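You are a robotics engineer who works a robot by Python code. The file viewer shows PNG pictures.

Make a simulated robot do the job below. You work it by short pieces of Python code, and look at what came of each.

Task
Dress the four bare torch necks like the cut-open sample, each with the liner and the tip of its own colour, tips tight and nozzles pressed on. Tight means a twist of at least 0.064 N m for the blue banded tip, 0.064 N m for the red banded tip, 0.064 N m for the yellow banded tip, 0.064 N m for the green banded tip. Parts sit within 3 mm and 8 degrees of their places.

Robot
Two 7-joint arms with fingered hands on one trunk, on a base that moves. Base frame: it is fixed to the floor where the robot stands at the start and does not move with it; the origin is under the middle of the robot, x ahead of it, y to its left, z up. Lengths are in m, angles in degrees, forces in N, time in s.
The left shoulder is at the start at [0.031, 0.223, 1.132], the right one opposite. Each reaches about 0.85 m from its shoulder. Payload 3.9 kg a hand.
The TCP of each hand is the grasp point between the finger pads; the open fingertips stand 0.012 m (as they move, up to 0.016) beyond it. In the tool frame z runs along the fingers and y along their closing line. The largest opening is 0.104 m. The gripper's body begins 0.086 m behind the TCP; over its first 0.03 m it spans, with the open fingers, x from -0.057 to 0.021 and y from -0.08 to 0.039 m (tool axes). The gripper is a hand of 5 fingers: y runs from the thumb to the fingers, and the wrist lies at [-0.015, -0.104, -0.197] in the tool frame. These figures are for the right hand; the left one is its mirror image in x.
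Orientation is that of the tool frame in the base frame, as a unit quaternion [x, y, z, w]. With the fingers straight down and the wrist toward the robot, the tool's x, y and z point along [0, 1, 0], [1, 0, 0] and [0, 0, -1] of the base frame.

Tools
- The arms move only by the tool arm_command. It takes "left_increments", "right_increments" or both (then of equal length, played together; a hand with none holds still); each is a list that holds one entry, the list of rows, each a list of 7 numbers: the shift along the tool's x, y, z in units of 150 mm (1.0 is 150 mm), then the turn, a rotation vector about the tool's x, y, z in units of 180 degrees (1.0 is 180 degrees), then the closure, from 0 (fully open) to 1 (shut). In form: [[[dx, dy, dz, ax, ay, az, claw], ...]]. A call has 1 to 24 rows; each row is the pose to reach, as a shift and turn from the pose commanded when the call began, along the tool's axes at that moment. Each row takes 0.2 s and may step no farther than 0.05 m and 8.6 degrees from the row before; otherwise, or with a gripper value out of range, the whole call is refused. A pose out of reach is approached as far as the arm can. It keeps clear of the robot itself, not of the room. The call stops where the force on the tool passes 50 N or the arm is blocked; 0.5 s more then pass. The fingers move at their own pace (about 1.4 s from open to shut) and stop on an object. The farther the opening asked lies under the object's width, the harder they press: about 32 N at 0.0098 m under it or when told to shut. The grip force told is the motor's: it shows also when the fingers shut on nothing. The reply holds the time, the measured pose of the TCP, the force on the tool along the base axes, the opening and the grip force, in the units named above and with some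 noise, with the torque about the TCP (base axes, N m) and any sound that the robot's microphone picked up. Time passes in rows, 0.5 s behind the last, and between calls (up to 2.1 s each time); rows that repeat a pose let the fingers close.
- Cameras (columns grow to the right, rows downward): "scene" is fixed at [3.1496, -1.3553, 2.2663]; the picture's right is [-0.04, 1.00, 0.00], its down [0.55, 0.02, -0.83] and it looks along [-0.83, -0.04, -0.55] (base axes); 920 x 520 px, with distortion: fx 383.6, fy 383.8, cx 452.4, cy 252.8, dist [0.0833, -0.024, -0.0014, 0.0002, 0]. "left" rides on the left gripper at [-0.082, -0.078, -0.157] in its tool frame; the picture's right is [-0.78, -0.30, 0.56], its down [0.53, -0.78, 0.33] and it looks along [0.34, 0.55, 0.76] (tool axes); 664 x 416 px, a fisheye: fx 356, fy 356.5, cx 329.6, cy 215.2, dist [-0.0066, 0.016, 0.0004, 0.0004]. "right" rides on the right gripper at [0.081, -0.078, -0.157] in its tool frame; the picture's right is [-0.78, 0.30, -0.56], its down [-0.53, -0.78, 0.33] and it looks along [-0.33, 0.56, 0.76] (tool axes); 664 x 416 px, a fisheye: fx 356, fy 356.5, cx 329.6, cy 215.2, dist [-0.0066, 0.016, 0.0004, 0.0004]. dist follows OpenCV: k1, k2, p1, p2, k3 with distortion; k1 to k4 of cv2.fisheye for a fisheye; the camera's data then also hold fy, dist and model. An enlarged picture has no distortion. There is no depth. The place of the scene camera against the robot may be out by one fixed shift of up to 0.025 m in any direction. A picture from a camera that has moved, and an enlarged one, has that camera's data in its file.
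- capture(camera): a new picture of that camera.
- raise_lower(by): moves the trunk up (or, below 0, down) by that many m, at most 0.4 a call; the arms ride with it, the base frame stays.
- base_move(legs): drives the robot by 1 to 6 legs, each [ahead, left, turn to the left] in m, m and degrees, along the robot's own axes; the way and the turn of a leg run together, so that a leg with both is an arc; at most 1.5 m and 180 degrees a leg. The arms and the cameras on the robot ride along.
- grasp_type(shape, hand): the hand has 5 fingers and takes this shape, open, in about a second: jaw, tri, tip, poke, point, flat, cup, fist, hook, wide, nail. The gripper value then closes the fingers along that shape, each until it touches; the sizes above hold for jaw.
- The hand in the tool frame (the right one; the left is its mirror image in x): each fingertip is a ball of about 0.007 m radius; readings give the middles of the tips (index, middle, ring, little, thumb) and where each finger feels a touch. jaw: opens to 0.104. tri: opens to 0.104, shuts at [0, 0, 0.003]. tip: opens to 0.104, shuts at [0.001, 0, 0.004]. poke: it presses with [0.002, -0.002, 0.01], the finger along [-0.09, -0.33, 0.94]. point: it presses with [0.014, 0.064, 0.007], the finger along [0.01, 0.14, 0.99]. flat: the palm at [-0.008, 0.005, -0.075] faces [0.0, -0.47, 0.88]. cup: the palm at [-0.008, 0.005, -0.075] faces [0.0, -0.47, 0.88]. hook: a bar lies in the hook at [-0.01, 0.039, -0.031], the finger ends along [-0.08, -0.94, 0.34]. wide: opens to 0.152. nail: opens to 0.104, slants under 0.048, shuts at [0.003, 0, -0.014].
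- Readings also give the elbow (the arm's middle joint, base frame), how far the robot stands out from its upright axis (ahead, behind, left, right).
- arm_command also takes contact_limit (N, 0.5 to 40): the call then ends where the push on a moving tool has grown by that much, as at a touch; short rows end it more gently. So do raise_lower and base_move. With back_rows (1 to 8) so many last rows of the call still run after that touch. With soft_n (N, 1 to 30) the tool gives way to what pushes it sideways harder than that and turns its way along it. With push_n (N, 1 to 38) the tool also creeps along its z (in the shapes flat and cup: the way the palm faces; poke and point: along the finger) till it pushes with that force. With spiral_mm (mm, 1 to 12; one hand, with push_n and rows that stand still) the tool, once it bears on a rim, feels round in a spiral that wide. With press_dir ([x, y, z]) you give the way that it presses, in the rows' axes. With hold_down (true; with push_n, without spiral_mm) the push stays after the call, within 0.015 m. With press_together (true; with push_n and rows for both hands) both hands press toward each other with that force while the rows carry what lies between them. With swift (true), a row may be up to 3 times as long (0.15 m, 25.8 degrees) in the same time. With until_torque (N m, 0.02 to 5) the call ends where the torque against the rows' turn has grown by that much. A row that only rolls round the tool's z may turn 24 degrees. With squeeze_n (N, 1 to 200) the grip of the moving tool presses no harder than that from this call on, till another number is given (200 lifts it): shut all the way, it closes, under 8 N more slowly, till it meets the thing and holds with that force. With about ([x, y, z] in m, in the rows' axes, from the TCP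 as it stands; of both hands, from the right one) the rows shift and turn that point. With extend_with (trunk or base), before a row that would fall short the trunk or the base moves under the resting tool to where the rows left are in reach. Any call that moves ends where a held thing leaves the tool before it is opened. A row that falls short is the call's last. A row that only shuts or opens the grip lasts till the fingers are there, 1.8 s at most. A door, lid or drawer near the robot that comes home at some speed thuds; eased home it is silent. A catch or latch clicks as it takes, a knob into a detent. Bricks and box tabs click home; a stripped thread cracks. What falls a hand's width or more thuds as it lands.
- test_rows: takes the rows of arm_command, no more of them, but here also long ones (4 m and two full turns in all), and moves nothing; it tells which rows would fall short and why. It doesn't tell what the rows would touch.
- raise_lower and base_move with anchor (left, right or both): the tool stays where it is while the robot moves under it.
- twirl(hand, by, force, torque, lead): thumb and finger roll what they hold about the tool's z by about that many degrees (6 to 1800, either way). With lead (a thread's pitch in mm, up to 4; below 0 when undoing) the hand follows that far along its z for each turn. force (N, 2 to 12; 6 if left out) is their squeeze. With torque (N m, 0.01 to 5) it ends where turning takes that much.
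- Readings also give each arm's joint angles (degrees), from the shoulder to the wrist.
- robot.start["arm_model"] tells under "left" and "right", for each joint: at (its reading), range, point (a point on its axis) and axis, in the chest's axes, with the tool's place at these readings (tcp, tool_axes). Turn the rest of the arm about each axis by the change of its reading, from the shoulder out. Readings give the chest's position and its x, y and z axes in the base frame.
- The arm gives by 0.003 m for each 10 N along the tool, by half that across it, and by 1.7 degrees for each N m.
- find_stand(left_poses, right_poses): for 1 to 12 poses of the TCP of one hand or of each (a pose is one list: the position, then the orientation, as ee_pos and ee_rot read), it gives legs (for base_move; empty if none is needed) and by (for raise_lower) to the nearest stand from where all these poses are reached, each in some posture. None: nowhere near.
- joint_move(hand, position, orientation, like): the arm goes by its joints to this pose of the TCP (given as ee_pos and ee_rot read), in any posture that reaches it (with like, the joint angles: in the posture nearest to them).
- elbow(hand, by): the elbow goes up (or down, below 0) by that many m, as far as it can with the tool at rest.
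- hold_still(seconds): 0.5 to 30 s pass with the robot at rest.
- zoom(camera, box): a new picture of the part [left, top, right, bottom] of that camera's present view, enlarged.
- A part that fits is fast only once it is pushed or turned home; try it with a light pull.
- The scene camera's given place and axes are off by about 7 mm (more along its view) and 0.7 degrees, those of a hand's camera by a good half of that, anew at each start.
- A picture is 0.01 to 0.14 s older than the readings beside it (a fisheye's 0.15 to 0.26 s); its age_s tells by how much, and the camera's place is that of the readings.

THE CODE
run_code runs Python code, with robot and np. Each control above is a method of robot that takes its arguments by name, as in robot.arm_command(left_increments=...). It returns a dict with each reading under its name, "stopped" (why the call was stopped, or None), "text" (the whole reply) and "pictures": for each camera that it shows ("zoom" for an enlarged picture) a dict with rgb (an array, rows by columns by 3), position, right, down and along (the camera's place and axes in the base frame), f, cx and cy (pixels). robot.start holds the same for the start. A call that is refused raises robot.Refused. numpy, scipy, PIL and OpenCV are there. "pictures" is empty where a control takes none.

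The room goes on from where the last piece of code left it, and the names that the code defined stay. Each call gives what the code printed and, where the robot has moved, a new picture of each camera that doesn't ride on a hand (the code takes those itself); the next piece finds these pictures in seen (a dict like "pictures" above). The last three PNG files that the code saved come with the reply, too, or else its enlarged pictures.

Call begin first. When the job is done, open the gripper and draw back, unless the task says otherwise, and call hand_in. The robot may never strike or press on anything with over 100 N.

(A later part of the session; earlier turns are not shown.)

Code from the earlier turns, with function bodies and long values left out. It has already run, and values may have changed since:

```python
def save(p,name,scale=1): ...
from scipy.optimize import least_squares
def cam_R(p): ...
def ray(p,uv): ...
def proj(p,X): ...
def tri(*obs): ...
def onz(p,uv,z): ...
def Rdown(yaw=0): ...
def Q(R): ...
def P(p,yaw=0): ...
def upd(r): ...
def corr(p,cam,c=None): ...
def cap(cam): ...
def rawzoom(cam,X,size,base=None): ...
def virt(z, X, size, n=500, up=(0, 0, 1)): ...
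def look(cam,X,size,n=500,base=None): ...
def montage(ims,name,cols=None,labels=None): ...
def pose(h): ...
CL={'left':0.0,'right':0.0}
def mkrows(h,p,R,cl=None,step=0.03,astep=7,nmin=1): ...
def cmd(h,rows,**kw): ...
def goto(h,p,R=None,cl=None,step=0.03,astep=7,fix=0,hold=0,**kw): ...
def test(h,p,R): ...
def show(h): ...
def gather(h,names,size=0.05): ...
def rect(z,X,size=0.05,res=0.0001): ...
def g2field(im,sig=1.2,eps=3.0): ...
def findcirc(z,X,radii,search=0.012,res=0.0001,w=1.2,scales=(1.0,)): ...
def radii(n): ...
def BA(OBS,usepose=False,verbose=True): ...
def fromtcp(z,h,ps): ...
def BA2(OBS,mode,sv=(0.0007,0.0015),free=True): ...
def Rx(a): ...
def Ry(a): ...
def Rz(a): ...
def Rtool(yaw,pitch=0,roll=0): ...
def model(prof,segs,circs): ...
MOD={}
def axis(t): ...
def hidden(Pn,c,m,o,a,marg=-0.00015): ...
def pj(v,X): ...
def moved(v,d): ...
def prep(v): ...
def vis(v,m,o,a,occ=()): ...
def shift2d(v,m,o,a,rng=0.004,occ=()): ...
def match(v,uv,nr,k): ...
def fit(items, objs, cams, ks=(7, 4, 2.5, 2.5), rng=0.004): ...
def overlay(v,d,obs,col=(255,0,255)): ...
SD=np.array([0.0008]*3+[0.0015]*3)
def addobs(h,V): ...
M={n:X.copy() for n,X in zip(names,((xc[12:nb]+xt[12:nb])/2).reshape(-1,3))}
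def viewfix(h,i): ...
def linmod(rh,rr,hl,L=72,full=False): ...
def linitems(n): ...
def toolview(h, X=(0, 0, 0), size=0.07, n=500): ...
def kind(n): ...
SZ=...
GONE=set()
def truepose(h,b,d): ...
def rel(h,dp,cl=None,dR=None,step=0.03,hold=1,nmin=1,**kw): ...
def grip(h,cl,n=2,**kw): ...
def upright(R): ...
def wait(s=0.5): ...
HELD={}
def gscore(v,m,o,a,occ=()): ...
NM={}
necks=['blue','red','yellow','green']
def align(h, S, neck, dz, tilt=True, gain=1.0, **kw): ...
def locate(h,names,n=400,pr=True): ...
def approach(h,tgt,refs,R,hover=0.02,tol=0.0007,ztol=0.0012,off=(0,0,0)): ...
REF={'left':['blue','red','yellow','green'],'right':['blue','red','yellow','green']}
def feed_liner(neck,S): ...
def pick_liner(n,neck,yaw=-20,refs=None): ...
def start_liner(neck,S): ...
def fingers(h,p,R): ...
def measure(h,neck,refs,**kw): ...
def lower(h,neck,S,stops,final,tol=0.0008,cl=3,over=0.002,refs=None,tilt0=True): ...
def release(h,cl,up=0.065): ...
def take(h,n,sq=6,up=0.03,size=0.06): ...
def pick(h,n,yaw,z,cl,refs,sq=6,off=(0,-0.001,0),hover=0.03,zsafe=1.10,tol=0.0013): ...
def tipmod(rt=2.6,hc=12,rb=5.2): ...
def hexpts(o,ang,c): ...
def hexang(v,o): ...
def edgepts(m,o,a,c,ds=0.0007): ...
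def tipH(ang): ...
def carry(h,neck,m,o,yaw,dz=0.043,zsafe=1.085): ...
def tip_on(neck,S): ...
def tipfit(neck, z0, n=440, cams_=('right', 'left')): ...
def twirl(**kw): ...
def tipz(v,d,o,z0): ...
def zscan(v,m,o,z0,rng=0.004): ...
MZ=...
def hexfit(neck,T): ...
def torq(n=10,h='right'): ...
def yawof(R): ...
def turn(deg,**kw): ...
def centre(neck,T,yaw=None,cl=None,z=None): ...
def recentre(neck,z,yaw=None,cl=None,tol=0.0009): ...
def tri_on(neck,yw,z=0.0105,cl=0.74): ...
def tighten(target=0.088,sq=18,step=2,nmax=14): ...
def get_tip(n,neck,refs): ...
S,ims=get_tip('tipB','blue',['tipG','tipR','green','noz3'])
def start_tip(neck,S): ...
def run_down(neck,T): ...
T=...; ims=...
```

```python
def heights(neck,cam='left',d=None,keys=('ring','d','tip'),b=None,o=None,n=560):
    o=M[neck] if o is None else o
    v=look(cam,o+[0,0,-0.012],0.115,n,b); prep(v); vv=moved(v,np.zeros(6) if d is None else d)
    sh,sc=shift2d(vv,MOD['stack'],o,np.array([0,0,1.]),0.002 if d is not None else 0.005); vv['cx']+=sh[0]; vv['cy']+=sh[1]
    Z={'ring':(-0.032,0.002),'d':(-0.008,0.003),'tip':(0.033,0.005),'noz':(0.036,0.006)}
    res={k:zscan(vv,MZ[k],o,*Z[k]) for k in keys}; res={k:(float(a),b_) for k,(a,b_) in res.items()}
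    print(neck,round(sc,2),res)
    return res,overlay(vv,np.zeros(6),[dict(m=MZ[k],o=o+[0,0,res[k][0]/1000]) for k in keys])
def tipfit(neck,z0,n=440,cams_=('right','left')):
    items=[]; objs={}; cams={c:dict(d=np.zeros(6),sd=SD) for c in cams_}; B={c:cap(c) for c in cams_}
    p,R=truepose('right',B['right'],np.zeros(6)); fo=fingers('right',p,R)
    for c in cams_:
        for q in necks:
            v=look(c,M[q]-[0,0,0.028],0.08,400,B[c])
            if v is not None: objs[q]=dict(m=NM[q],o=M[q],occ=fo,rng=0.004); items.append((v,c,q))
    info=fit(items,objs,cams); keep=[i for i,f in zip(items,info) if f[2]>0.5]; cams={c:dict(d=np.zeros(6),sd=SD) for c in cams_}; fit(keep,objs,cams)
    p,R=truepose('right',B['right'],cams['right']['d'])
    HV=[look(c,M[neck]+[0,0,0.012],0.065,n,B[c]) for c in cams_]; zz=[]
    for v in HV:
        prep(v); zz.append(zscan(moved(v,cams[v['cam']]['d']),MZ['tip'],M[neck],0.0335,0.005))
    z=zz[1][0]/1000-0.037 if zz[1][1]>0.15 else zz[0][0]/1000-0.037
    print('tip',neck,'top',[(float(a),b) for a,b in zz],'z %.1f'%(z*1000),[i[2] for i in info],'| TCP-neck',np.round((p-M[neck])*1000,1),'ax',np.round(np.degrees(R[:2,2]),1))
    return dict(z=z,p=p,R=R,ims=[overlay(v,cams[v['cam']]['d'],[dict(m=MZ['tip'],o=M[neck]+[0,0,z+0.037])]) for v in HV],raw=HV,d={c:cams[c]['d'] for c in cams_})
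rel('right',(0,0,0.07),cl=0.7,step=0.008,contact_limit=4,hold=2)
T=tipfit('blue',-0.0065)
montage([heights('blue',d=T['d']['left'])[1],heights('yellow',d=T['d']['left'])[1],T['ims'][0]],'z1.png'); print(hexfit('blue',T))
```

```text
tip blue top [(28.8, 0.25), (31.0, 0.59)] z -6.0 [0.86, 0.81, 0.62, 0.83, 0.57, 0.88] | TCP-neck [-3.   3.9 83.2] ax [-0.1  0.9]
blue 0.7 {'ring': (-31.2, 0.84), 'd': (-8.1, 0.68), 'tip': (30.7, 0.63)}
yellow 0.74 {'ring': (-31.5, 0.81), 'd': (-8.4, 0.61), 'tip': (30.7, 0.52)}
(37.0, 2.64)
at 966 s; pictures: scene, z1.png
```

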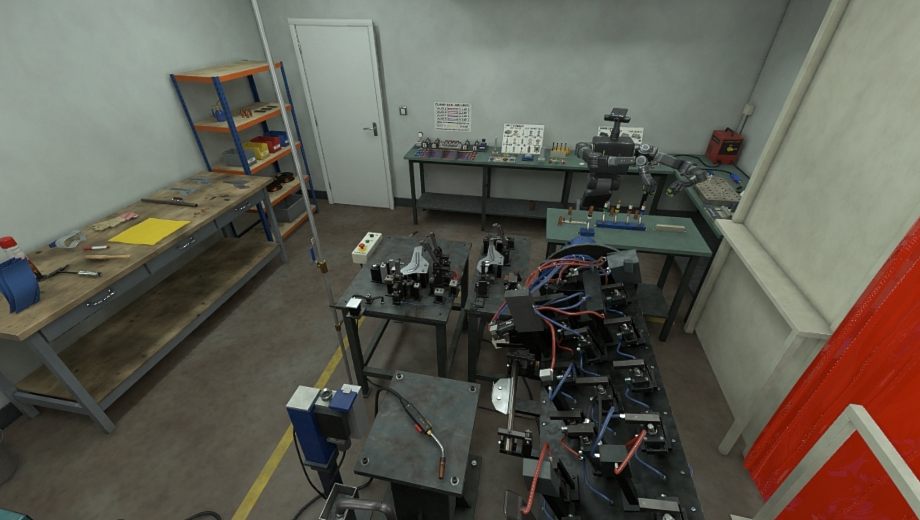

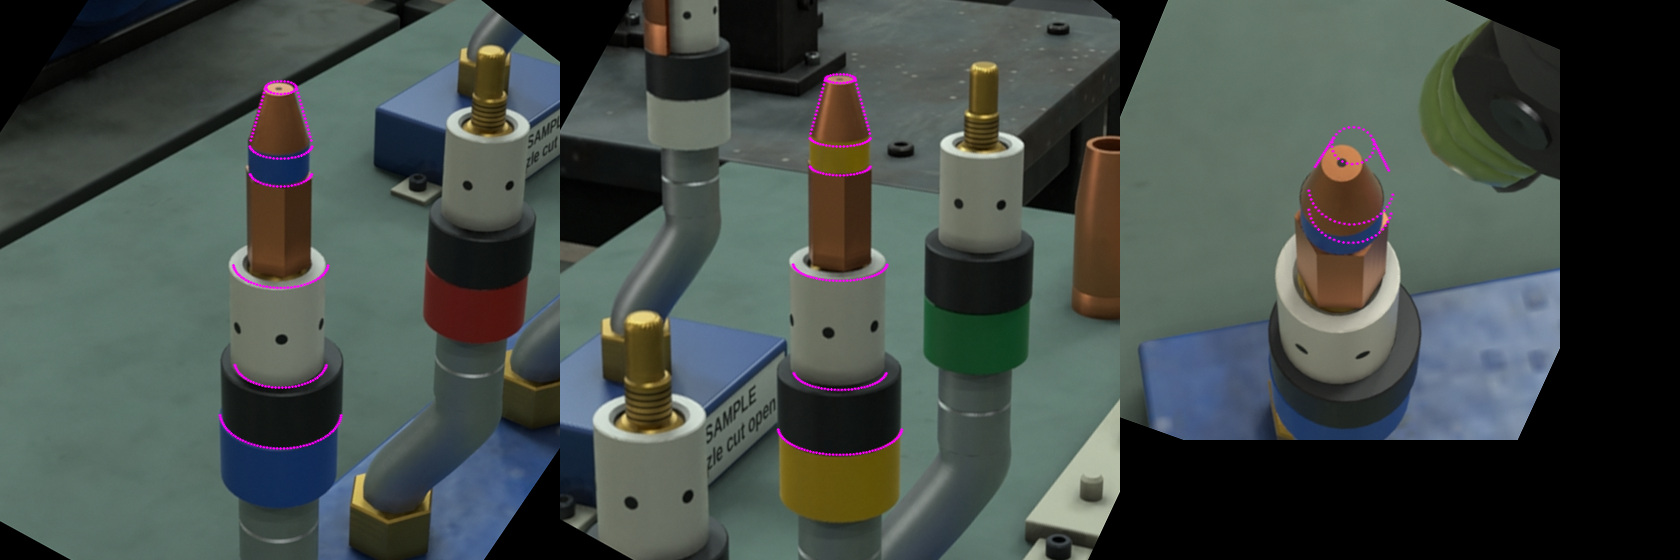

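```python
def fit(items,objs,cams,ks=(7,4,2.5,2.5),rng=0.004):
    on=[n for n in objs if objs[n].get('so',0)>0]; cn=[c for c in cams if np.max(cams[c]['sd'])>0]
    x0=np.concatenate([np.r_[objs[n]['o'],objs[n].get('t',(0,0))] for n in on]+[cams[c]['d'] for c in cn]); x=x0.copy()
    sd=np.concatenate([np.r_[np.ones(3)*objs[n]['so']*np.array(objs[n].get('sw',1)),[objs[n].get('st',1e-4)]*2] for n in on]+[cams[c]['sd'] for c in cn])
    def st(x,n):
        if n in on: k=5*on.index(n); return x[k:k+3],axis(x[k+3:k+5])
        return np.array(objs[n]['o']),axis(objs[n].get('t',(0,0)))
    def cv_(x,v,c): return moved(v,x[5*len(on)+6*cn.index(c):][:6] if c in cn else cams[c]['d'])
    def occs(x,n): return [((objs[q]['m'],)+st(x,q)) if isinstance(q,str) else q for q in objs[n].get('occ',())]
    info=[]
    for it,k in enumerate(ks):
        C=[]
        for v,c,n in items:
            prep(v); vv=cv_(x,v,c); o,a=st(x,n); m=objs[n]['m']; uv,nr,ok=vis(vv,m,o,a,occs(x,n))
            if it==0 and objs[n].get('rng',rng)>0:
                sh,sc=shift2d(vv,m,o,a,objs[n].get('rng',rng),occs(x,n)); uv=uv+sh
            tg,w=match(v,uv,nr,k); C.append((tg,nr,w*ok,ok,np.linalg.norm(o-vv['position'])/v['f']))
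        def res(x,split=False):
            out=[]
            for (v,c,n),(tg,nr,w,ok,sc) in zip(items,C):
                vv=cv_(x,v,c); o,a=st(x,n); Pn,_=edgepts(objs[n]['m'],o,a,vv['position'])
                e=((pj(vv,Pn)-tg)*nr).sum(1)*sc; out.append(e if split else e*w/0.0002)
            return out if split else np.concatenate(out+[np.tile((x-x0)/sd*1.5/10,100)])
        s=least_squares(res,x,loss='soft_l1' if it==0 else 'cauchy',f_scale=1.0,x_scale=np.minimum(sd,0.002),max_nfev=25); x=s.x
    for n in on: k=5*on.index(n); objs[n]['o']=x[k:k+3].copy(); objs[n]['t']=x[k+3:k+5].copy()
    for c in cn: cams[c]['d']=x[5*len(on)+6*cn.index(c):][:6].copy()
    for (v,c,n),e,(tg,nr,w,ok,sc) in zip(items,res(x,True),C): info.append((c,n,round(float(((abs(e)<0.0002)&(w>0))[ok].mean()),2) if ok.any() else 0))
    return info
PT=[(30.7,2.9),(18.7,6.05),(12.7,6.05),(12.69,6.0),(-8,6.0),(-8.01,9.7),(-32,9.7),(-32.01,13),(-46,13),(-46.01,12.6),(-61,12.6),(-61.01,8.5),(-70,8.5)]
MOD['neckT0']=model(PT,[(-47,12.6,-60,12.6),(-9,9.7,-31,9.7)],[(-61,12.6,'front'),(-8.2,9.6,'full')])
MOD['neckT']=model(PT,[(-47,12.6,-60,12.6),(30.2,3.03,19.2,5.9),(18.2,6.1,13.7,6.1)],[(-61,12.6,'front'),(30.7,2.9,'full'),(30.7,0.75,'full'),(18.7,6.1,'front')])
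SZ['neck']=(0.105,0.015)
import inspect
def tipfit(neck,z0,n=440,cams_=('right','left')):
    items=[]; objs={}; cams={c:dict(d=np.zeros(6),sd=SD) for c in cams_}; B={c:cap(c) for c in cams_}
    p,R=truepose('right',B['right'],np.zeros(6)); fo=fingers('right',p,R)
    for c in cams_:
        for q in necks+[x for x in ['noz1','noz2'] if x not in GONE and c=='right']:
            s,dz=SZ[kind(q)]; v=look(c,M[q]-[0,0,dz],s,500,B[c])
            if v is not None: objs[q]=dict(m=NM.get(q,MOD[kind(q)]),o=M[q],occ=fo,rng=0.004); items.append((v,c,q))
    info=fit(items,objs,cams); keep=[i for i,f in zip(items,info) if f[2]>0.45]; cams={c:dict(d=np.zeros(6),sd=SD) for c in cams_}; fit(keep,objs,cams)
    p,R=truepose('right',B['right'],cams['right']['d'])
    HV=[look(c,M[neck]+[0,0,0.012],0.065,n,B[c]) for c in cams_]; zz=[]
    for v in HV:
        prep(v); zz.append(zscan(moved(v,cams[v['cam']]['d']),MZ['tip'],M[neck],0.0335,0.005))
    z=zz[1][0]/1000-0.037 if zz[1][1]>0.15 else zz[0][0]/1000-0.037
    print('tip',neck,'top',[(float(a),b) for a,b in zz],'z %.1f'%(z*1000),[i[2] for i in info],'| TCP-neck',np.round((p-M[neck])*1000,1),'ax',np.round(np.degrees(R[:2,2]),1))
    return dict(z=z,p=p,R=R,ims=[overlay(v,cams[v['cam']]['d'],[dict(m=MZ['tip'],o=M[neck]+[0,0,z+0.037])]) for v in HV],raw=HV,d={c:cams[c]['d'] for c in cams_})
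NM['blue']=NM['yellow']=MOD['neckT']
T=tipfit('blue',-0.0065); ims=T['ims'][:1]
r=upd(robot.grasp_type(shape='tri',hand='right')); CL['right']=0
T=tri_on('blue',44); ims+=T['ims']; montage(ims,'z1.png')
```

```text
tip blue top [(31.3, 0.75), (31.1, 0.61)] z -5.9 [0.66, 0.79, 0.31, 0.79, 0.9, 0.69, 0.87] | TCP-neck [-0.8  0.3 85. ] ax [-1.3  2.4]
tip blue top [(31.4, 0.71), (31.1, 0.61)] z -5.9 [0.57, 0.76, 0.56, 0.76, 0.9, 0.68, 0.87] | TCP-neck [ 2.3  0.4 61.1] ax [ 0.3 -0.3]
tip blue top [(31.1, 0.67), (31.1, 0.61)] z -5.9 [0.7, 0.82, 0.58, 0.78, 0.88, 0.69, 0.87] | TCP-neck [-1.2  0.1 42. ] ax [ 0.5 -0.3]
tip blue top [(31.0, 0.62), (31.1, 0.56)] z -5.9 [0.71, 0.83, 0.58, 0.81, 0.92, 0.7, 0.83] | TCP-neck [-0.7 -1.  13.8] ax [ 0.5 -0.2]
tip blue top [(31.3, 0.6), (31.0, 0.48)] z -6.0 [0.7, 0.74, 0.44, 0.71, 0.92, 0.69, 0.85] | TCP-neck [-0.7 -0.2  6.9] ax [ 0.3 -0.3]
tip blue top [(31.3, 0.62), (31.0, 0.49)] z -6.0 [0.73, 0.82, 0.55, 0.78, 0.91, 0.68, 0.87] | TCP-neck [-0.6 -1.1 11.1] ax [ 0.5 -0.2]
at 973 s; pictures: scene, z1.png
```

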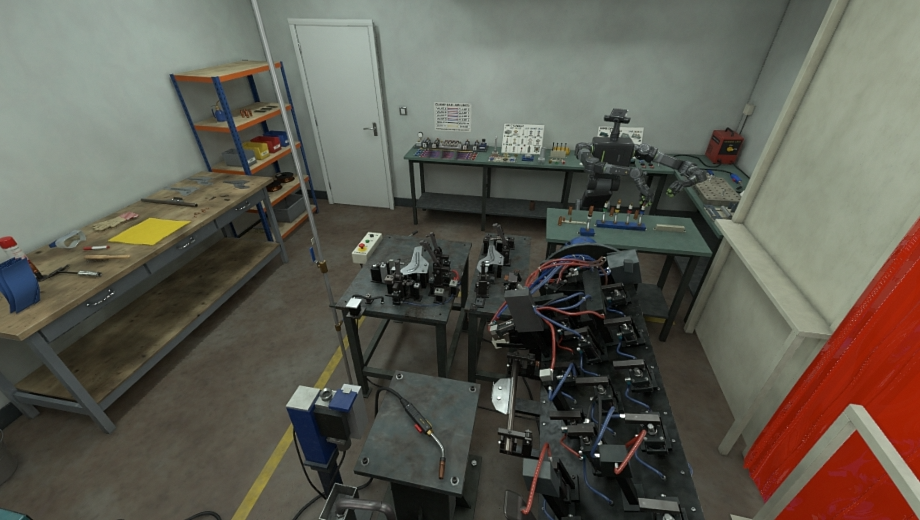

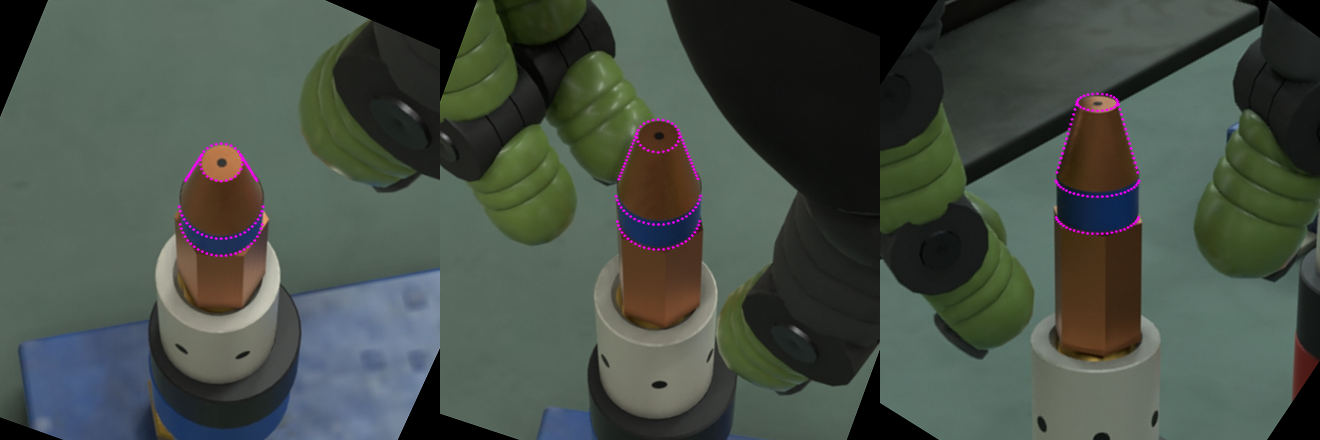

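```python
print(hexfit('blue',T),yawof(T['R']))
r=grip('right',1.0,4,squeeze_n=10)
log=tighten(target=0.088,sq=15,step=2.5,nmax=12)
T=tipfit('blue',-0.007); ims=T['raw']; 
def axis_torque(neck,T,n=12):
    tq=torq(n); e=T['p']-M[neck]; tz=tq[0][2]+e[0]*tq[2][1]-e[1]*tq[2][0]; print('about the axis %.3f (raw %.3f)'%(tz,tq[0][2]),'F',np.round(tq[2],1)); return tz
axis_torque('blue',T)
r=grip('right',0.72,4); wait(0.5); T=tipfit('blue',-0.007); print(hexfit('blue',T),yawof(T['R'])); montage(ims+T['raw'],'z1.png')
```

```text
(37.0, 2.25) 44.04742171540438
0 [ 0.01 -0.02 -0.01] [-0.0567 -0.5233  0.0567] [[0.0045, 0.0038, 0.0033], [-0.0055, 0.0067, 0.0051], None, None, [-0.0002, -0.0052, 0.003]]
2.5 Tz -0.014 F [-2.   1.5 -0. ] [[5.0, 4.7, 4.1], [-5.6, 6.9, 4.4], None, None, [0.2, -4.8, 2.5]] 10.5 []
5.0 Tz 0.019 F [-1.6  2.2 -0.1] [[4.4, 4.6, 3.6], [-5.1, 5.5, 5.5], None, None, [0.1, -3.8, 1.6]] 15.3 []
7.5 Tz 0.018 F [ 0.3  2.4 -0. ] [[5.0, 5.3, 4.3], [-4.8, 6.0, 7.1], None, None, [0.6, -4.2, 3.0]] 14.6 []
10.0 Tz 0.031 F [-1.1  1.2 -0. ] [[5.0, 4.8, 3.2], [-4.6, 6.5, 5.6], None, None, [-1.1, -4.0, 3.8]] 11.0 []
12.5 Tz 0.064 F [-2.1  2.  -0. ] [[5.1, 5.0, 4.1], [-5.4, 4.8, 7.4], None, None, [1.2, -4.6, 2.4]] 15.5 []
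15.0 Tz 0.062 F [-0.9  2.4  0.1] [[4.7, 4.7, 4.0], [-6.3, 5.3, 6.6], None, None, [0.7, -4.2, 2.8]] 15.2 []
17.5 Tz 0.086 F [-1.   2.5 -0. ] [[5.8, 5.1, 4.1], [-5.8, 4.5, 4.6], None, None, [0.8, -3.9, 2.5]] 15.3 []
20.0 Tz 0.091 F [-0.7  2.7  0. ] [[5.1, 4.7, 3.1], [-6.0, 5.3, 4.9], None, None, [1.1, -4.6, 2.6]] 15.1 []
  again Tz 0.088
tip blue top [(31.4, 0.45), (30.9, 0.4)] z -6.1 [0.7, 0.77, 0.51, 0.81, 0.9, 0.71, 0.86] | TCP-neck [-1.5 -0.6 10.7] ax [-0.  -0.1]
about the axis 0.091 (raw 0.095) F [-0.3  2.8  0. ]
tip blue top [(31.2, 0.68), (31.5, 0.47)] z -5.5 [0.65, 0.79, 0.42, 0.73, 1.0, 0.66, 0.87] | TCP-neck [-1.4 -1.8 11.3] ax [ 0.1 -0.2]
(32.5, 2.51) 24.376864972546375
at 1032 s; pictures: scene, z1.png
```

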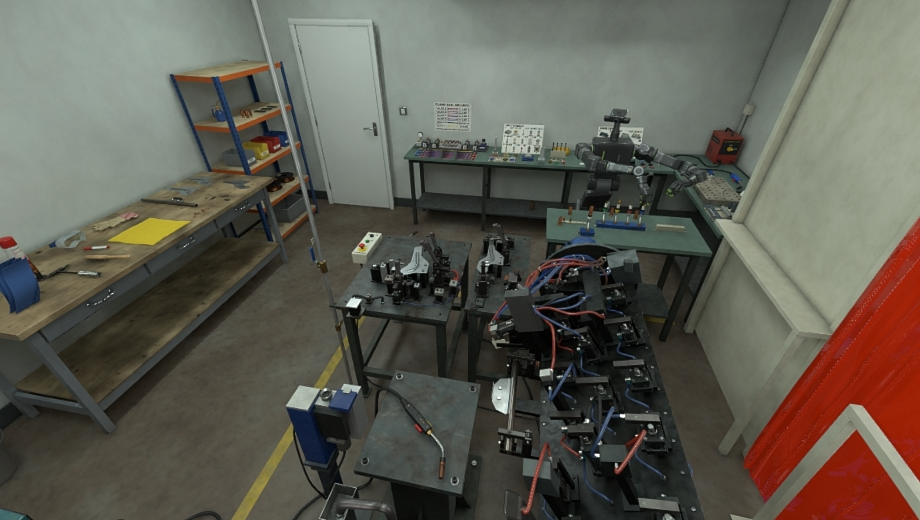

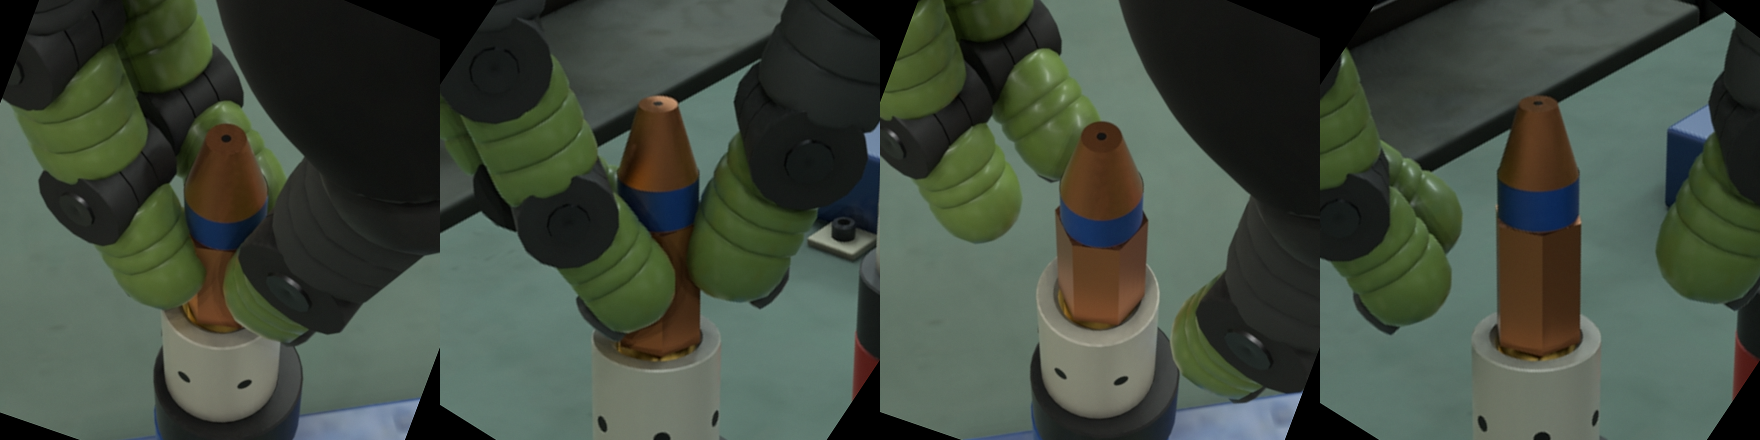

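```python
rel('right',(0,0,0.08),step=0.008,contact_limit=4)
r=upd(robot.grasp_type(shape='tip',hand='right')); CL['right']=0
def start_tip(neck,S):
    S=tip_on(neck,S); ims=S['ims'][1:]
    e=S['bot']-M[neck]
    if e[2]>-0.0015:
        r=rel('right',[0,0,-0.003],step=0.0008,contact_limit=2.5,hold=2); show('right'); S=measure('right',neck,REF,n=440,size=0.07); e=S['bot']-M[neck]
    if not(e[2]<-0.001 and np.hypot(*e[:2])<0.0008): return None,ims+S['ims']
    twirl(by=360,force=5,torque=0.05,lead=1.25); CL['right']=0.82; NM[neck]=MOD['neckT0']
    T=tipfit(neck,-0.003); return T,ims+T['ims']
S,ims=get_tip('tipG','green',['tipR','noz4','noz3']); montage(ims,'z1.png')
if min(S['q'])>0.4 and np.hypot(*S['a'][:2])<0.1:
    T,ims=start_tip('green',S); montage(ims,'z2.png')
```

```text
locate right [('tipG', 0.59), ('tipR', 0.72), ('noz4', 0.46), ('noz3', 0.58)] d [ 0.5  0.6 -2.1] true [ 0.5682 -0.6002  0.9159] ax [ 0.2  -0.24]
locate right [('tipG', 0.63), ('tipR', 0.03), ('noz4', 0.17)] d [-0.1  0.6  0.6] true [ 0.5693 -0.6035  0.879 ] ax [ 0.11 -0.16]
locate right [('tipG', 0.61), ('tipR', 0.06), ('noz4', 0.17)] d [-0.5 -0.9  0.7] true [ 0.5682 -0.603   0.8803] ax [ 0.12 -0.08]
locate right [('tipG', 0.71), ('tipR', 0.02), ('noz4', 0.16)] d [-0.2 -0.7  0.9] true [ 0.5695 -0.6024  0.878 ] ax [ 0.16 -0.09]
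locate right [('tipG', 0.75), ('tipR', 0.0), ('noz4', 0.17)] d [-0.6  0.8  0.1] true [ 0.5685 -0.6015  0.8788] ax [ 0.03 -0.05]
approach err [ 0.14 -0.59 -0.83]
right t 1050.6 p [0.5681, -0.6026, 0.878] q [0.575, 0.818, -0.001, 0.001] F [0.2, -0.7, 0.3] T [0.02, 0.01, 0.0] w 0.0227 g 0.1 J [73.5, 58.1, -92.6, 90.0, 74.2, -36.1, 10.0]
None
[[0.001, 0.0063, 0.0038], None, None, None, [-0.0008, -0.0051, 0.0027]] 7.9 0.007 [-0.19, -0.04, 0.11]
[[0.0013, 0.008, 0.0041], None, None, None, [-0.0009, -0.0047, 0.0031]]
right t 1061.5 p [0.596, -0.3793, 1.0705] q [0.571, 0.821, -0.001, -0.002] F [0.32, -0.04, -0.29] T [-0.01, 0.03, -0.01] w 0.0058 g 8.3 J [89.7, 33.8, -82.8, 98.2, 67.7, -67.4, 39.9]
refs [('r', 'green', 0.84), ('r', 'blue', 0.77), ('r', 'red', 0.87), ('r', 'yellow', 0.72), ('l', 'green', 0.86), ('l', 'blue', 0.81), ('l', 'red', 0.87), ('l', 'yellow', 0.73)] held [0.56, 0.63] | bottom-neck [-2.15  2.86 24.92] tilt [ 1.75 -0.46] | in tool [  0.8   0.1 -18.6] [-0.8  1.4]
refs [('r', 'green', 0.86), ('r', 'blue', 0.78), ('r', 'red', 0.87), ('r', 'yellow', 0.72), ('l', 'green', 0.86), ('l', 'blue', 0.81), ('l', 'red', 0.88), ('l', 'yellow', 0.72)] held [0.51, 0.63] | bottom-neck [-2.16  2.85 24.94] tilt [ 1.84 -0.66] | in tool [  0.6   0.1 -18.6] [-1.1  1.4]
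refs [('r', 'green', 0.77), ('r', 'blue', 0.76), ('r', 'red', 0.89), ('r', 'yellow', 0.71), ('l', 'green', 0.86), ('l', 'blue', 0.82), ('l', 'red', 0.9), ('l', 'yellow', 0.71)] held [0.56, 0.67] | bottom-neck [-0.21 -0.56 19.01] tilt [ 1.36 -0.15] | in tool [  0.5   0.6 -18.9] [-1.8  2.4]
refs [('r', 'green', 0.83), ('r', 'blue', 0.74), ('r', 'red', 0.89), ('r', 'yellow', 0.73), ('l', 'green', 0.87), ('l', 'blue', 0.81), ('l', 'red', 0.87), ('l', 'yellow', 0.69)] held [0.69, 0.67] | bottom-neck [ 0.54  0.47 15.33] tilt [1.09 0.5 ] | in tool [  0.7   0.7 -18.2] [-1.   2.6]
refs [('r', 'green', 0.84), ('r', 'blue', 0.73), ('r', 'red', 0.92), ('r', 'yellow', 0.74), ('l', 'green', 0.87), ('l', 'blue', 0.79), ('l', 'red', 0.9), ('l', 'yellow', 0.73)] held [0.7, 0.64] | bottom-neck [-0.09 -0.32 13.08] tilt [1.05 0.5 ] | in tool [  0.7   0.6 -18.3] [-1.   2.5]
right t 1064.7 p [0.5985, -0.3814, 1.0493] q [0.571, 0.821, 0.004, 0.013] F [0.5, -0.5, 0.2] T [0.0, 0.03, 0.0] w 0.0069 g 8.5 J [90.2, 34.6, -87.7, 99.6, 64.5, -62.8, 42.5]
refs [('r', 'green', 0.92), ('r', 'blue', 0.78), ('r', 'red', 0.91), ('r', 'yellow', 0.71), ('l', 'green', 0.91), ('l', 'blue', 0.79), ('l', 'red', 0.88), ('l', 'yellow', 0.76)] held [0.56, 0.63] | bottom-neck [ 0.2  -0.29  5.33] tilt [0.95 0.5 ] | in tool [  0.9   0.5 -18.8] [-1.   2.3]
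STOPPED right stopped in row 7 (right hand): the force on the tool changed by as much as was asked; the commanded pose now lies on the row's line, as far along as the tool got
right t 1066.7 p [0.5972, -0.3804, 1.0421] q [0.571, 0.821, 0.003, 0.015] F [0.4, 1.4, 0.9] T [0.0, 0.0, 0.0] w 0.007 g 7.7 J [89.4, 34.7, -87.9, 99.8, 63.5, -62.5, 42.9]
refs [('r', 'green', 0.96), ('r', 'blue', 0.59), ('r', 'red', 0.9), ('r', 'yellow', 0.67), ('l', 'green', 0.91), ('l', 'blue', 0.82), ('l', 'red', 0.83), ('l', 'yellow', 0.73)] held [0.7, 0.59] | bottom-neck [-0.   -0.1  -2.11] tilt [-0.13  0.14] | in tool [  0.7   0.3 -18.9] [-0.9  1.3]
twirl {'by': 360, 'force': 5, 'torque': 0.05, 'lead': 1.25} | stopped: None | ['time: 1083.3', 'fingers rolled: 358.0', 'strokes: 8'] [-0.01, 0.03, -0.05] 0.0122
tip green top [(34.8, 0.6), (34.7, 0.46)] z -2.3 [0.57, 0.93, 0.63, 0.83, 0.43, 0.75, 0.9, 0.56, 0.55] | TCP-neck [ 0.2 -0.6 15.7] ax [ 1.6 -0.6]
at 1083 s; pictures: scene, z1.png, z2.png
```

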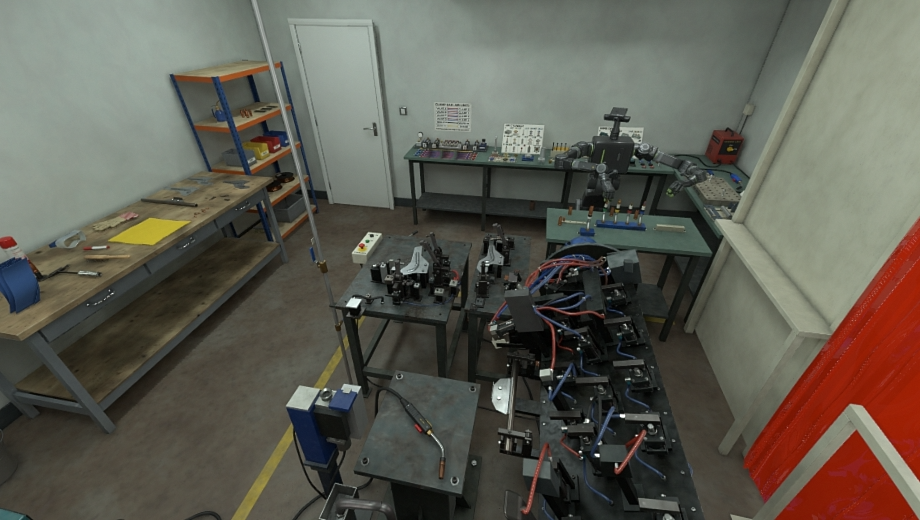

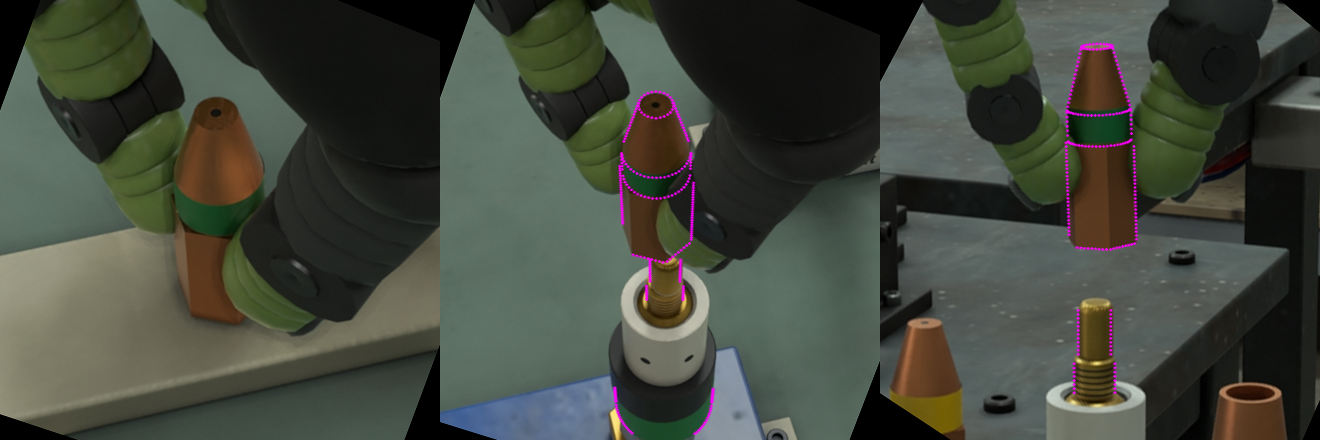

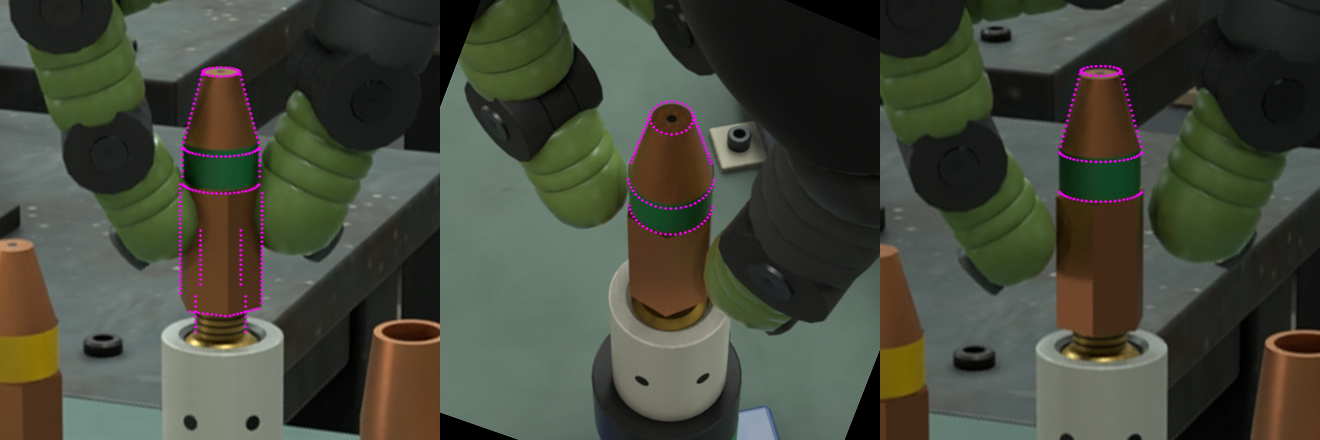

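```python
def run_down(neck,T):
    T=recentre(neck,T['z']-0.0007,cl=0.8)
    if np.hypot(*T['R'][:2,2])>0.015:
        centre(neck,T,cl=0.8,z=T['z']-0.0007); T=recentre(neck,T['z']-0.0007,cl=0.8)
    for i in range(4):
        r=twirl(by=650.,force=5,torque=0.04,lead=1.25); T=tipfit(neck,0)
        if r['stopped']: break
        T=recentre(neck,T['z']-0.0007,cl=0.8)
    return T
T=run_down('green',T); ims=T['ims']; hx=hexfit('green',T); print(hx)
def final_tight(neck,hx):
    NM[neck]=MOD['neckT']
    rel('right',(0,0,0.07),cl=0.7,step=0.008,contact_limit=4,hold=1)
    r=upd(robot.grasp_type(shape='tri',hand='right')); CL['right']=0
    yw=(hx+7-15)%60+15; T=tri_on(neck,yw); print('hex',hexfit(neck,T),yawof(T['R']))
    r=grip('right',1.0,4,squeeze_n=10)
    log=tighten(target=0.088,sq=15,step=2.5,nmax=13)
    T=tipfit(neck,-0.007); ims=T['raw'][:1]; tz=axis_torque(neck,T)
    r=grip('right',0.72,4); wait(0.5); T=tipfit(neck,-0.007); print('hex',hexfit(neck,T),yawof(T['R']))
    return tz,ims+T['raw'][1:]
if T['z']<-0.0053:
    tz,im2=final_tight('green',hx[0]); ims+=im2
montage(ims,'z1.png')
```

```text
tip green top [(34.9, 0.61), (34.6, 0.45)] z -2.4 [0.58, 0.93, 0.66, 0.82, 0.41, 0.77, 0.9, 0.56, 0.55] | TCP-neck [ 0.2 -0.6 15.7] ax [ 1.6 -0.6]
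tip green top [(34.8, 0.63), (34.7, 0.44)] z -2.3 [0.55, 0.92, 0.63, 0.87, 0.46, 0.77, 0.91, 0.64, 0.56] | TCP-neck [-0.5 -0.8 13.4] ax [ 0.1 -0. ]
twirl {'by': 650.0, 'force': 5, 'torque': 0.04, 'lead': 1.25} | stopped: None | ['time: 1116.8', 'fingers rolled: 654.0', 'strokes: 15'] [0.02, -0.01, 0.01] 0.0113
tip green top [(32.2, 0.64), (31.7, 0.47)] z -5.3 [0.91, 0.64, 0.9, 0.45, 0.78, 0.91, 0.59, 0.64] | TCP-neck [-0.3 -1.  11.1] ax [ 0.1 -0. ]
tip green top [(32.4, 0.64), (31.7, 0.47)] z -5.3 [0.9, 0.65, 0.92, 0.46, 0.79, 0.91, 0.61, 0.64] | TCP-neck [-0.3 -1.  11.2] ax [-0. -0.]
tip green top [(32.2, 0.64), (31.9, 0.48)] z -5.1 [0.93, 0.66, 0.84, 0.47, 0.79, 0.9, 0.62, 0.6] | TCP-neck [-0.1  0.1 11.3] ax [ 0. -0.]
twirl {'by': 650.0, 'force': 5, 'torque': 0.04, 'lead': 1.25} | stopped: the twist at the wrist rose to the torque asked for | ['time: 1143.0', 'fingers rolled: 239.0', 'strokes: 6', 'stopped: the twist at the wrist rose to the torque asked for'] [0.03, -0.02, 0.01] 0.0309
tip green top [(31.8, 0.6), (30.9, 0.42)] z -6.1 [0.08, 0.42, 0.76, 0.03, 0.22, 0.76, 0.92, 0.64, 0.57] | TCP-neck [-1.1  1.6 10.3] ax [-0.1  0.1]
(37.5, 2.45)
tip green top [(31.1, 0.67), (31.3, 0.49)] z -5.7 [0.65, 0.82, 0.74, 0.61, 0.57, 0.52, 0.78, 0.91, 0.65, 0.69] | TCP-neck [ 1.2  0.8 61.8] ax [0.  0.3]
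tip green top [(31.4, 0.66), (30.9, 0.47)] z -6.1 [0.7, 0.82, 0.73, 0.63, 0.59, 0.52, 0.78, 0.91, 0.74, 0.64] | TCP-neck [-1.1 -1.7 43.2] ax [0.  0.3]
tip green top [(31.1, 0.6), (31.1, 0.47)] z -5.9 [0.53, 0.84, 0.74, 0.71, 0.57, 0.5, 0.81, 0.93, 0.66, 0.73] | TCP-neck [-1.4 -0.8 15.2] ax [0.  0.3]
tip green top [(31.3, 0.63), (31.0, 0.47)] z -6.0 [0.47, 0.9, 0.71, 0.7, 0.55, 0.47, 0.79, 0.93, 0.7, 0.68] | TCP-neck [-1.  -0.1  5.9] ax [-0.   0.3]
tip green top [(31.2, 0.59), (31.1, 0.48)] z -5.9 [0.47, 0.9, 0.74, 0.72, 0.61, 0.47, 0.79, 0.9, 0.67, 0.66] | TCP-neck [-1.1 -0.6  8.4] ax [0.  0.3]
tip green top [(31.1, 0.58), (31.1, 0.48)] z -5.9 [0.49, 0.89, 0.7, 0.68, 0.57, 0.51, 0.78, 0.91, 0.69, 0.67] | TCP-neck [-0.8 -0.8 10.8] ax [-0.   0.3]
hex (36.0, 1.96) 44.21961016273798
0 [-0.0133 -0.0183 -0.03  ] [-1.7217 -2.83    0.245 ] [[0.0046, 0.008, 0.0044], [-0.0034, 0.005, 0.0072], None, None, [-0.0001, -0.0045, 0.0028]]
2.5 Tz -0.016 F [-2.6 -2.4  0.7] [[4.8, 6.6, 4.0], [-6.3, 6.2, 4.6], None, None, [-1.1, -2.3, 3.1]] 15.1 []
5.0 Tz -0.001 F [-3.8 -2.1  1. ] [[4.0, 7.2, 3.6], [-4.7, 6.3, 5.6], None, None, [-1.2, -3.3, 3.4]] 14.9 []
7.5 Tz 0.004 F [-5.4 -3.4  1.3] [[4.1, 6.8, 3.1], [-4.7, 6.4, 6.5], None, None, [-1.1, -3.2, 2.6]] 15.1 []
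10.0 Tz 0.042 F [-5.7 -3.6  1.1] [[5.4, 7.1, 2.7], [-5.2, 6.2, 3.9], None, None, [0.2, -3.9, 2.5]] 15.6 []
12.5 Tz 0.072 F [-5.5 -2.6  0.1] [[4.7, 7.0, 3.1], [-4.4, 5.0, 5.2], None, None, [0.9, -2.9, 2.2]] 14.5 []
15.0 Tz 0.084 F [-5. -2.  1.] [[4.6, 7.1, 3.1], [-5.7, 5.0, 6.8], None, None, [0.9, -3.4, 2.3]] 14.8 []
17.5 Tz 0.095 F [-5.2 -1.7  0.8] [[4.7, 7.7, 3.3], [-6.3, 6.6, 6.6], None, None, [-0.2, -3.9, 1.8]] 14.9 []
  again Tz 0.080
tip green top [(31.0, 0.41), (30.6, 0.34)] z -6.4 [0.93, 0.7, 0.69, 0.52, 0.43, 0.78, 0.82, 0.69, 0.83] | TCP-neck [-1.6 -1.5 11.9] ax [0.2 0.2]
about the axis 0.087 (raw 0.093) F [-5.2 -1.8  0.9]
tip green top [(31.1, 0.61), (30.9, 0.48)] z -6.1 [0.92, 0.72, 0.7, 0.56, 0.49, 0.79, 0.9, 0.69, 0.77] | TCP-neck [-1.8 -2.1 11.8] ax [0.2 0.1]
hex (31.5, 2.45) 27.19606146366751
at 1210 s; pictures: scene, z1.png
```

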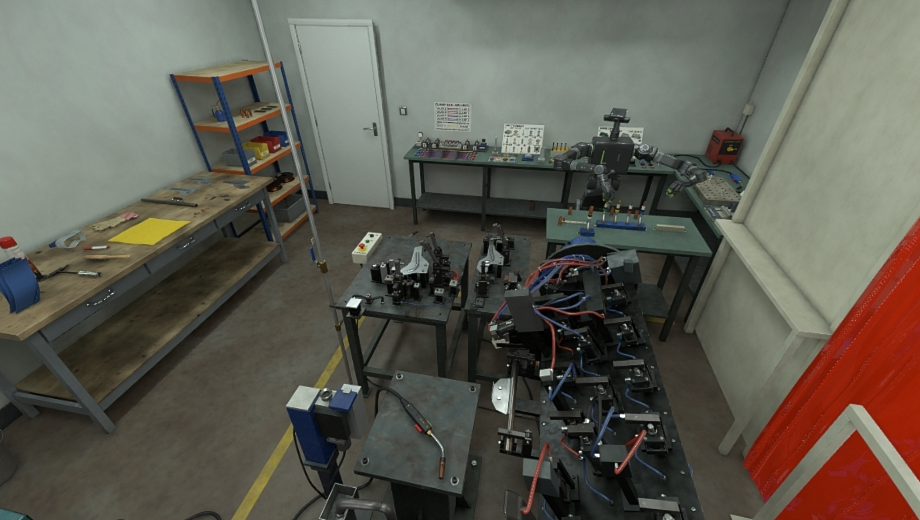

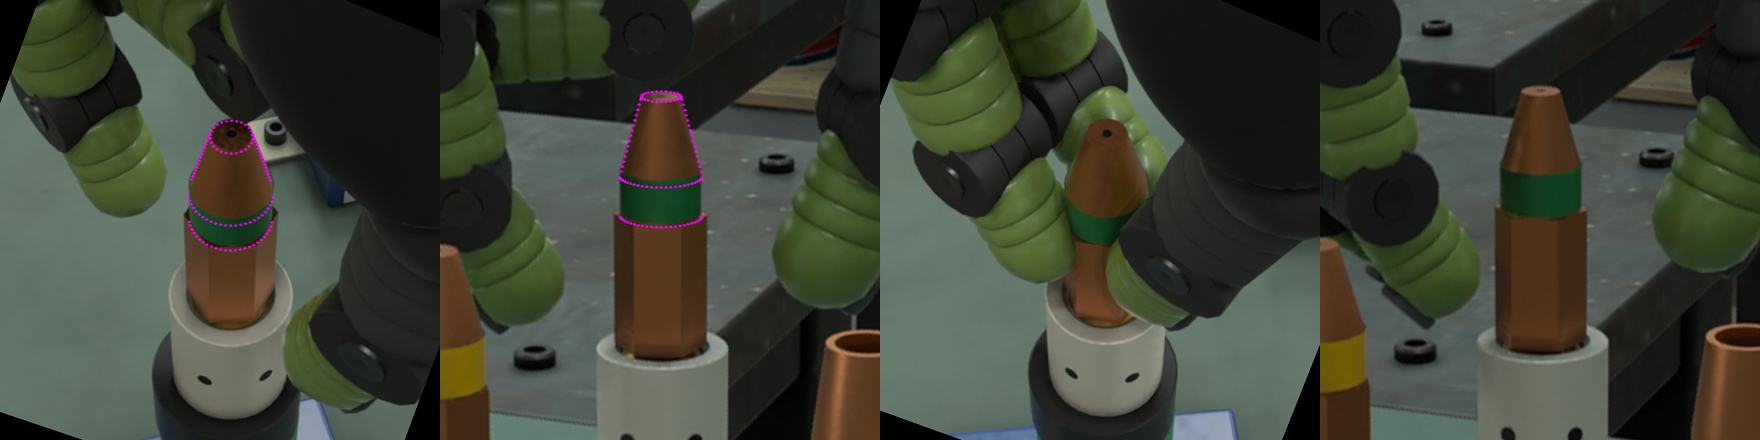

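```python
rel('right',(0,0,0.08),step=0.008,contact_limit=4)
MOD['noz']=model([(0,9.6),(-24,12.6),(-66,12.6)],[(-1,9.72,-20,12.1),(-30,12.6,-57,12.6),(-60,12.6,-65,12.6)],[(0,9.6,'full'),(0,7.55,'full'),(-66,12.6,'front')])
def get_noz(h,n,neck,yaw,refs,yaw2,zs=1.135):
    L=pick(h,n,yaw,0.8895,0.62,refs,off=(0,-0.001,0),hover=0.045,zsafe=1.105)
    r=grip(h,1.0,3,squeeze_n=10); print(r.get(h+'_touch'),r[h+'_finger_force'],r[h+'_width'],r[h+'_mean force'])
    ims=[look(h,M[n]-[0,0,0.03],0.1,440)]
    r=rel(h,(0,0,0.03),step=0.005); GONE.add(n); print(r.get(h+'_touch'))
    p,R=pose(h); rel(h,(0,0,zs-p[2]),step=0.025)
    goto(h,[M[neck][0],M[neck][1],zs],Rdown(yaw2),step=0.025); rel(h,(0,0,1.112-zs),step=0.008,hold=3); show(h)
    HELD[h]=dict(m=MOD['noz'],o=np.array([0,-0.001,-0.0265]),a=np.array([0,0,-1.]))
    S=measure(h,neck,REF,n=480,size=0.13,coarse=True); S=measure(h,neck,REF,n=480,size=0.13)
    return S,ims+S['ims']
S,ims=get_noz('right','noz4','green',5,['tipR','noz3'],25); montage(ims,'z1.png')
```

```text
locate right [('noz4', 0.79), ('tipR', 0.64)] d [ 0.2  0.1 -2.9] true [ 0.6029 -0.685   0.9344] ax [0.07 0.21]
locate right [('noz4', 0.79), ('tipR', 0.62)] d [ 1.1  0.  -0.5] true [ 0.6041 -0.6834  0.8938] ax [-0.01  0.16]
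locate right [('noz4', 0.73), ('tipR', 0.63)] d [-0.1 -0.6  1.1] true [ 0.6043 -0.6832  0.8914] ax [0.08 0.06]
locate right [('noz4', 0.71), ('tipR', 0.66)] d [ 0.2  0.1 -0.3] true [ 0.6041 -0.6833  0.8895] ax [0.06 0.15]
approach err [ 0.79 -0.01  0.  ]
right t 1223.5 p [0.6034, -0.682, 0.8889] q [0.673, 0.739, 0.001, -0.001] F [-0.4, -0.4, -0.2] T [-0.03, -0.01, 0.04] w 0.0395 g 0.1 J [71.9, 56.9, -87.0, 77.2, 75.1, -38.8, 12.5]
None
[[0.0049, 0.0106, 0.0036], [-0.0077, 0.0101, 0.0048], None, None, [-0.0003, -0.0136, 0.0026]] 7.6 0.0182 [0.06, 0.29, 0.36]
STOPPED right stopped in row 8 (right hand): the held thing left the tool; the commanded pose is now the measured one
None
right t 1234.4 p [0.5943, -0.3822, 1.1134] q [0.54, 0.842, -0.001, -0.001] F [-0.09, -0.3, -0.25] T [0.0, -0.02, -0.01] w 0.0 g 10.0 J [90.2, 33.5, -75.0, 96.3, 72.7, -72.8, 31.1]
refs [('r', 'green', 0.62), ('r', 'blue', 0.78), ('r', 'red', 0.89), ('r', 'yellow', 0.72), ('l', 'green', 0.74), ('l', 'blue', 0.82), ('l', 'red', 0.9), ('l', 'yellow', 0.71)] held [0.12, 0.16] | bottom-neck [-9.25  2.19 50.03] tilt [10.77 -5.02] | in tool [ -3.3   4.  -25.9] [-9.   7.6]
refs [('r', 'green', 0.74), ('r', 'blue', 0.77), ('r', 'red', 0.9), ('r', 'yellow', 0.68), ('l', 'green', 0.72), ('l', 'blue', 0.81), ('l', 'red', 0.91), ('l', 'yellow', 0.72)] held [0.14, 0.16] | bottom-neck [-8.69  3.34 49.95] tilt [10.7  -5.87] | in tool [ -3.4   4.4 -25.8] [-9.8  7.2]
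at 1234 s; pictures: scene, z1.png
```

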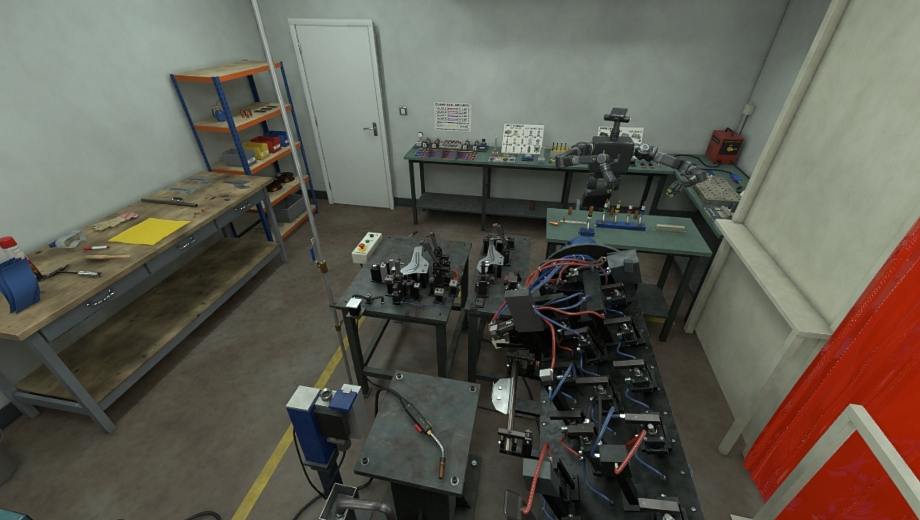

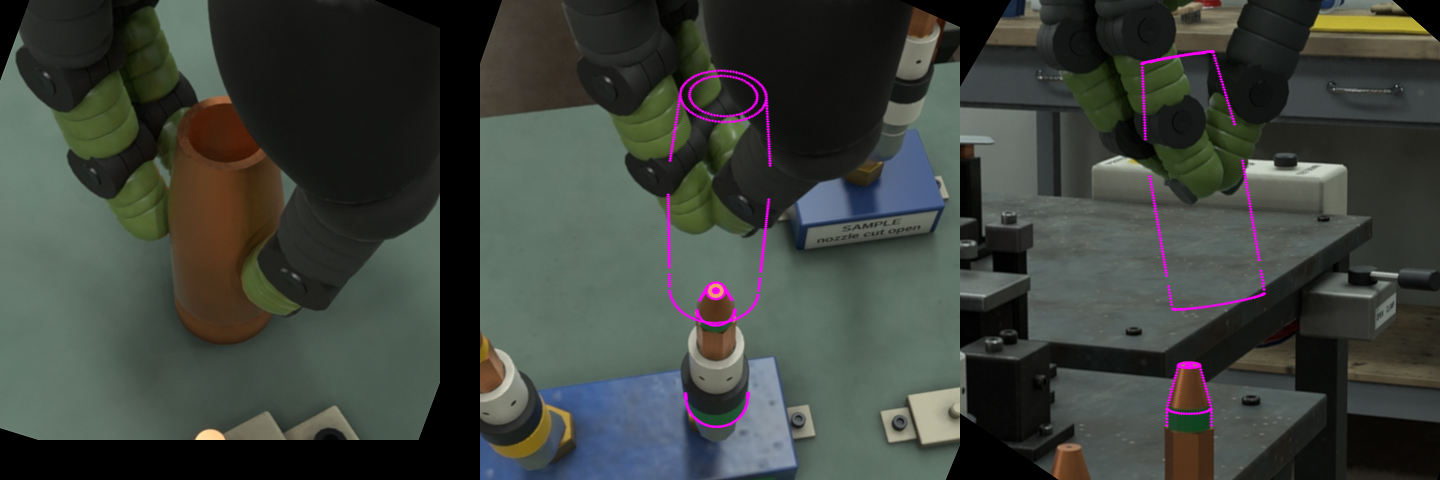

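```python
z1=robot.zoom(camera='scene',box=[535,200,605,245])['pictures']['zoom']
wait(0.5)
z2=robot.zoom(camera='scene',box=[535,200,605,245])['pictures']['zoom']
montage([z1,z2],'z1.png')
```

```text
at 1235 s; pictures: scene, z1.png
```

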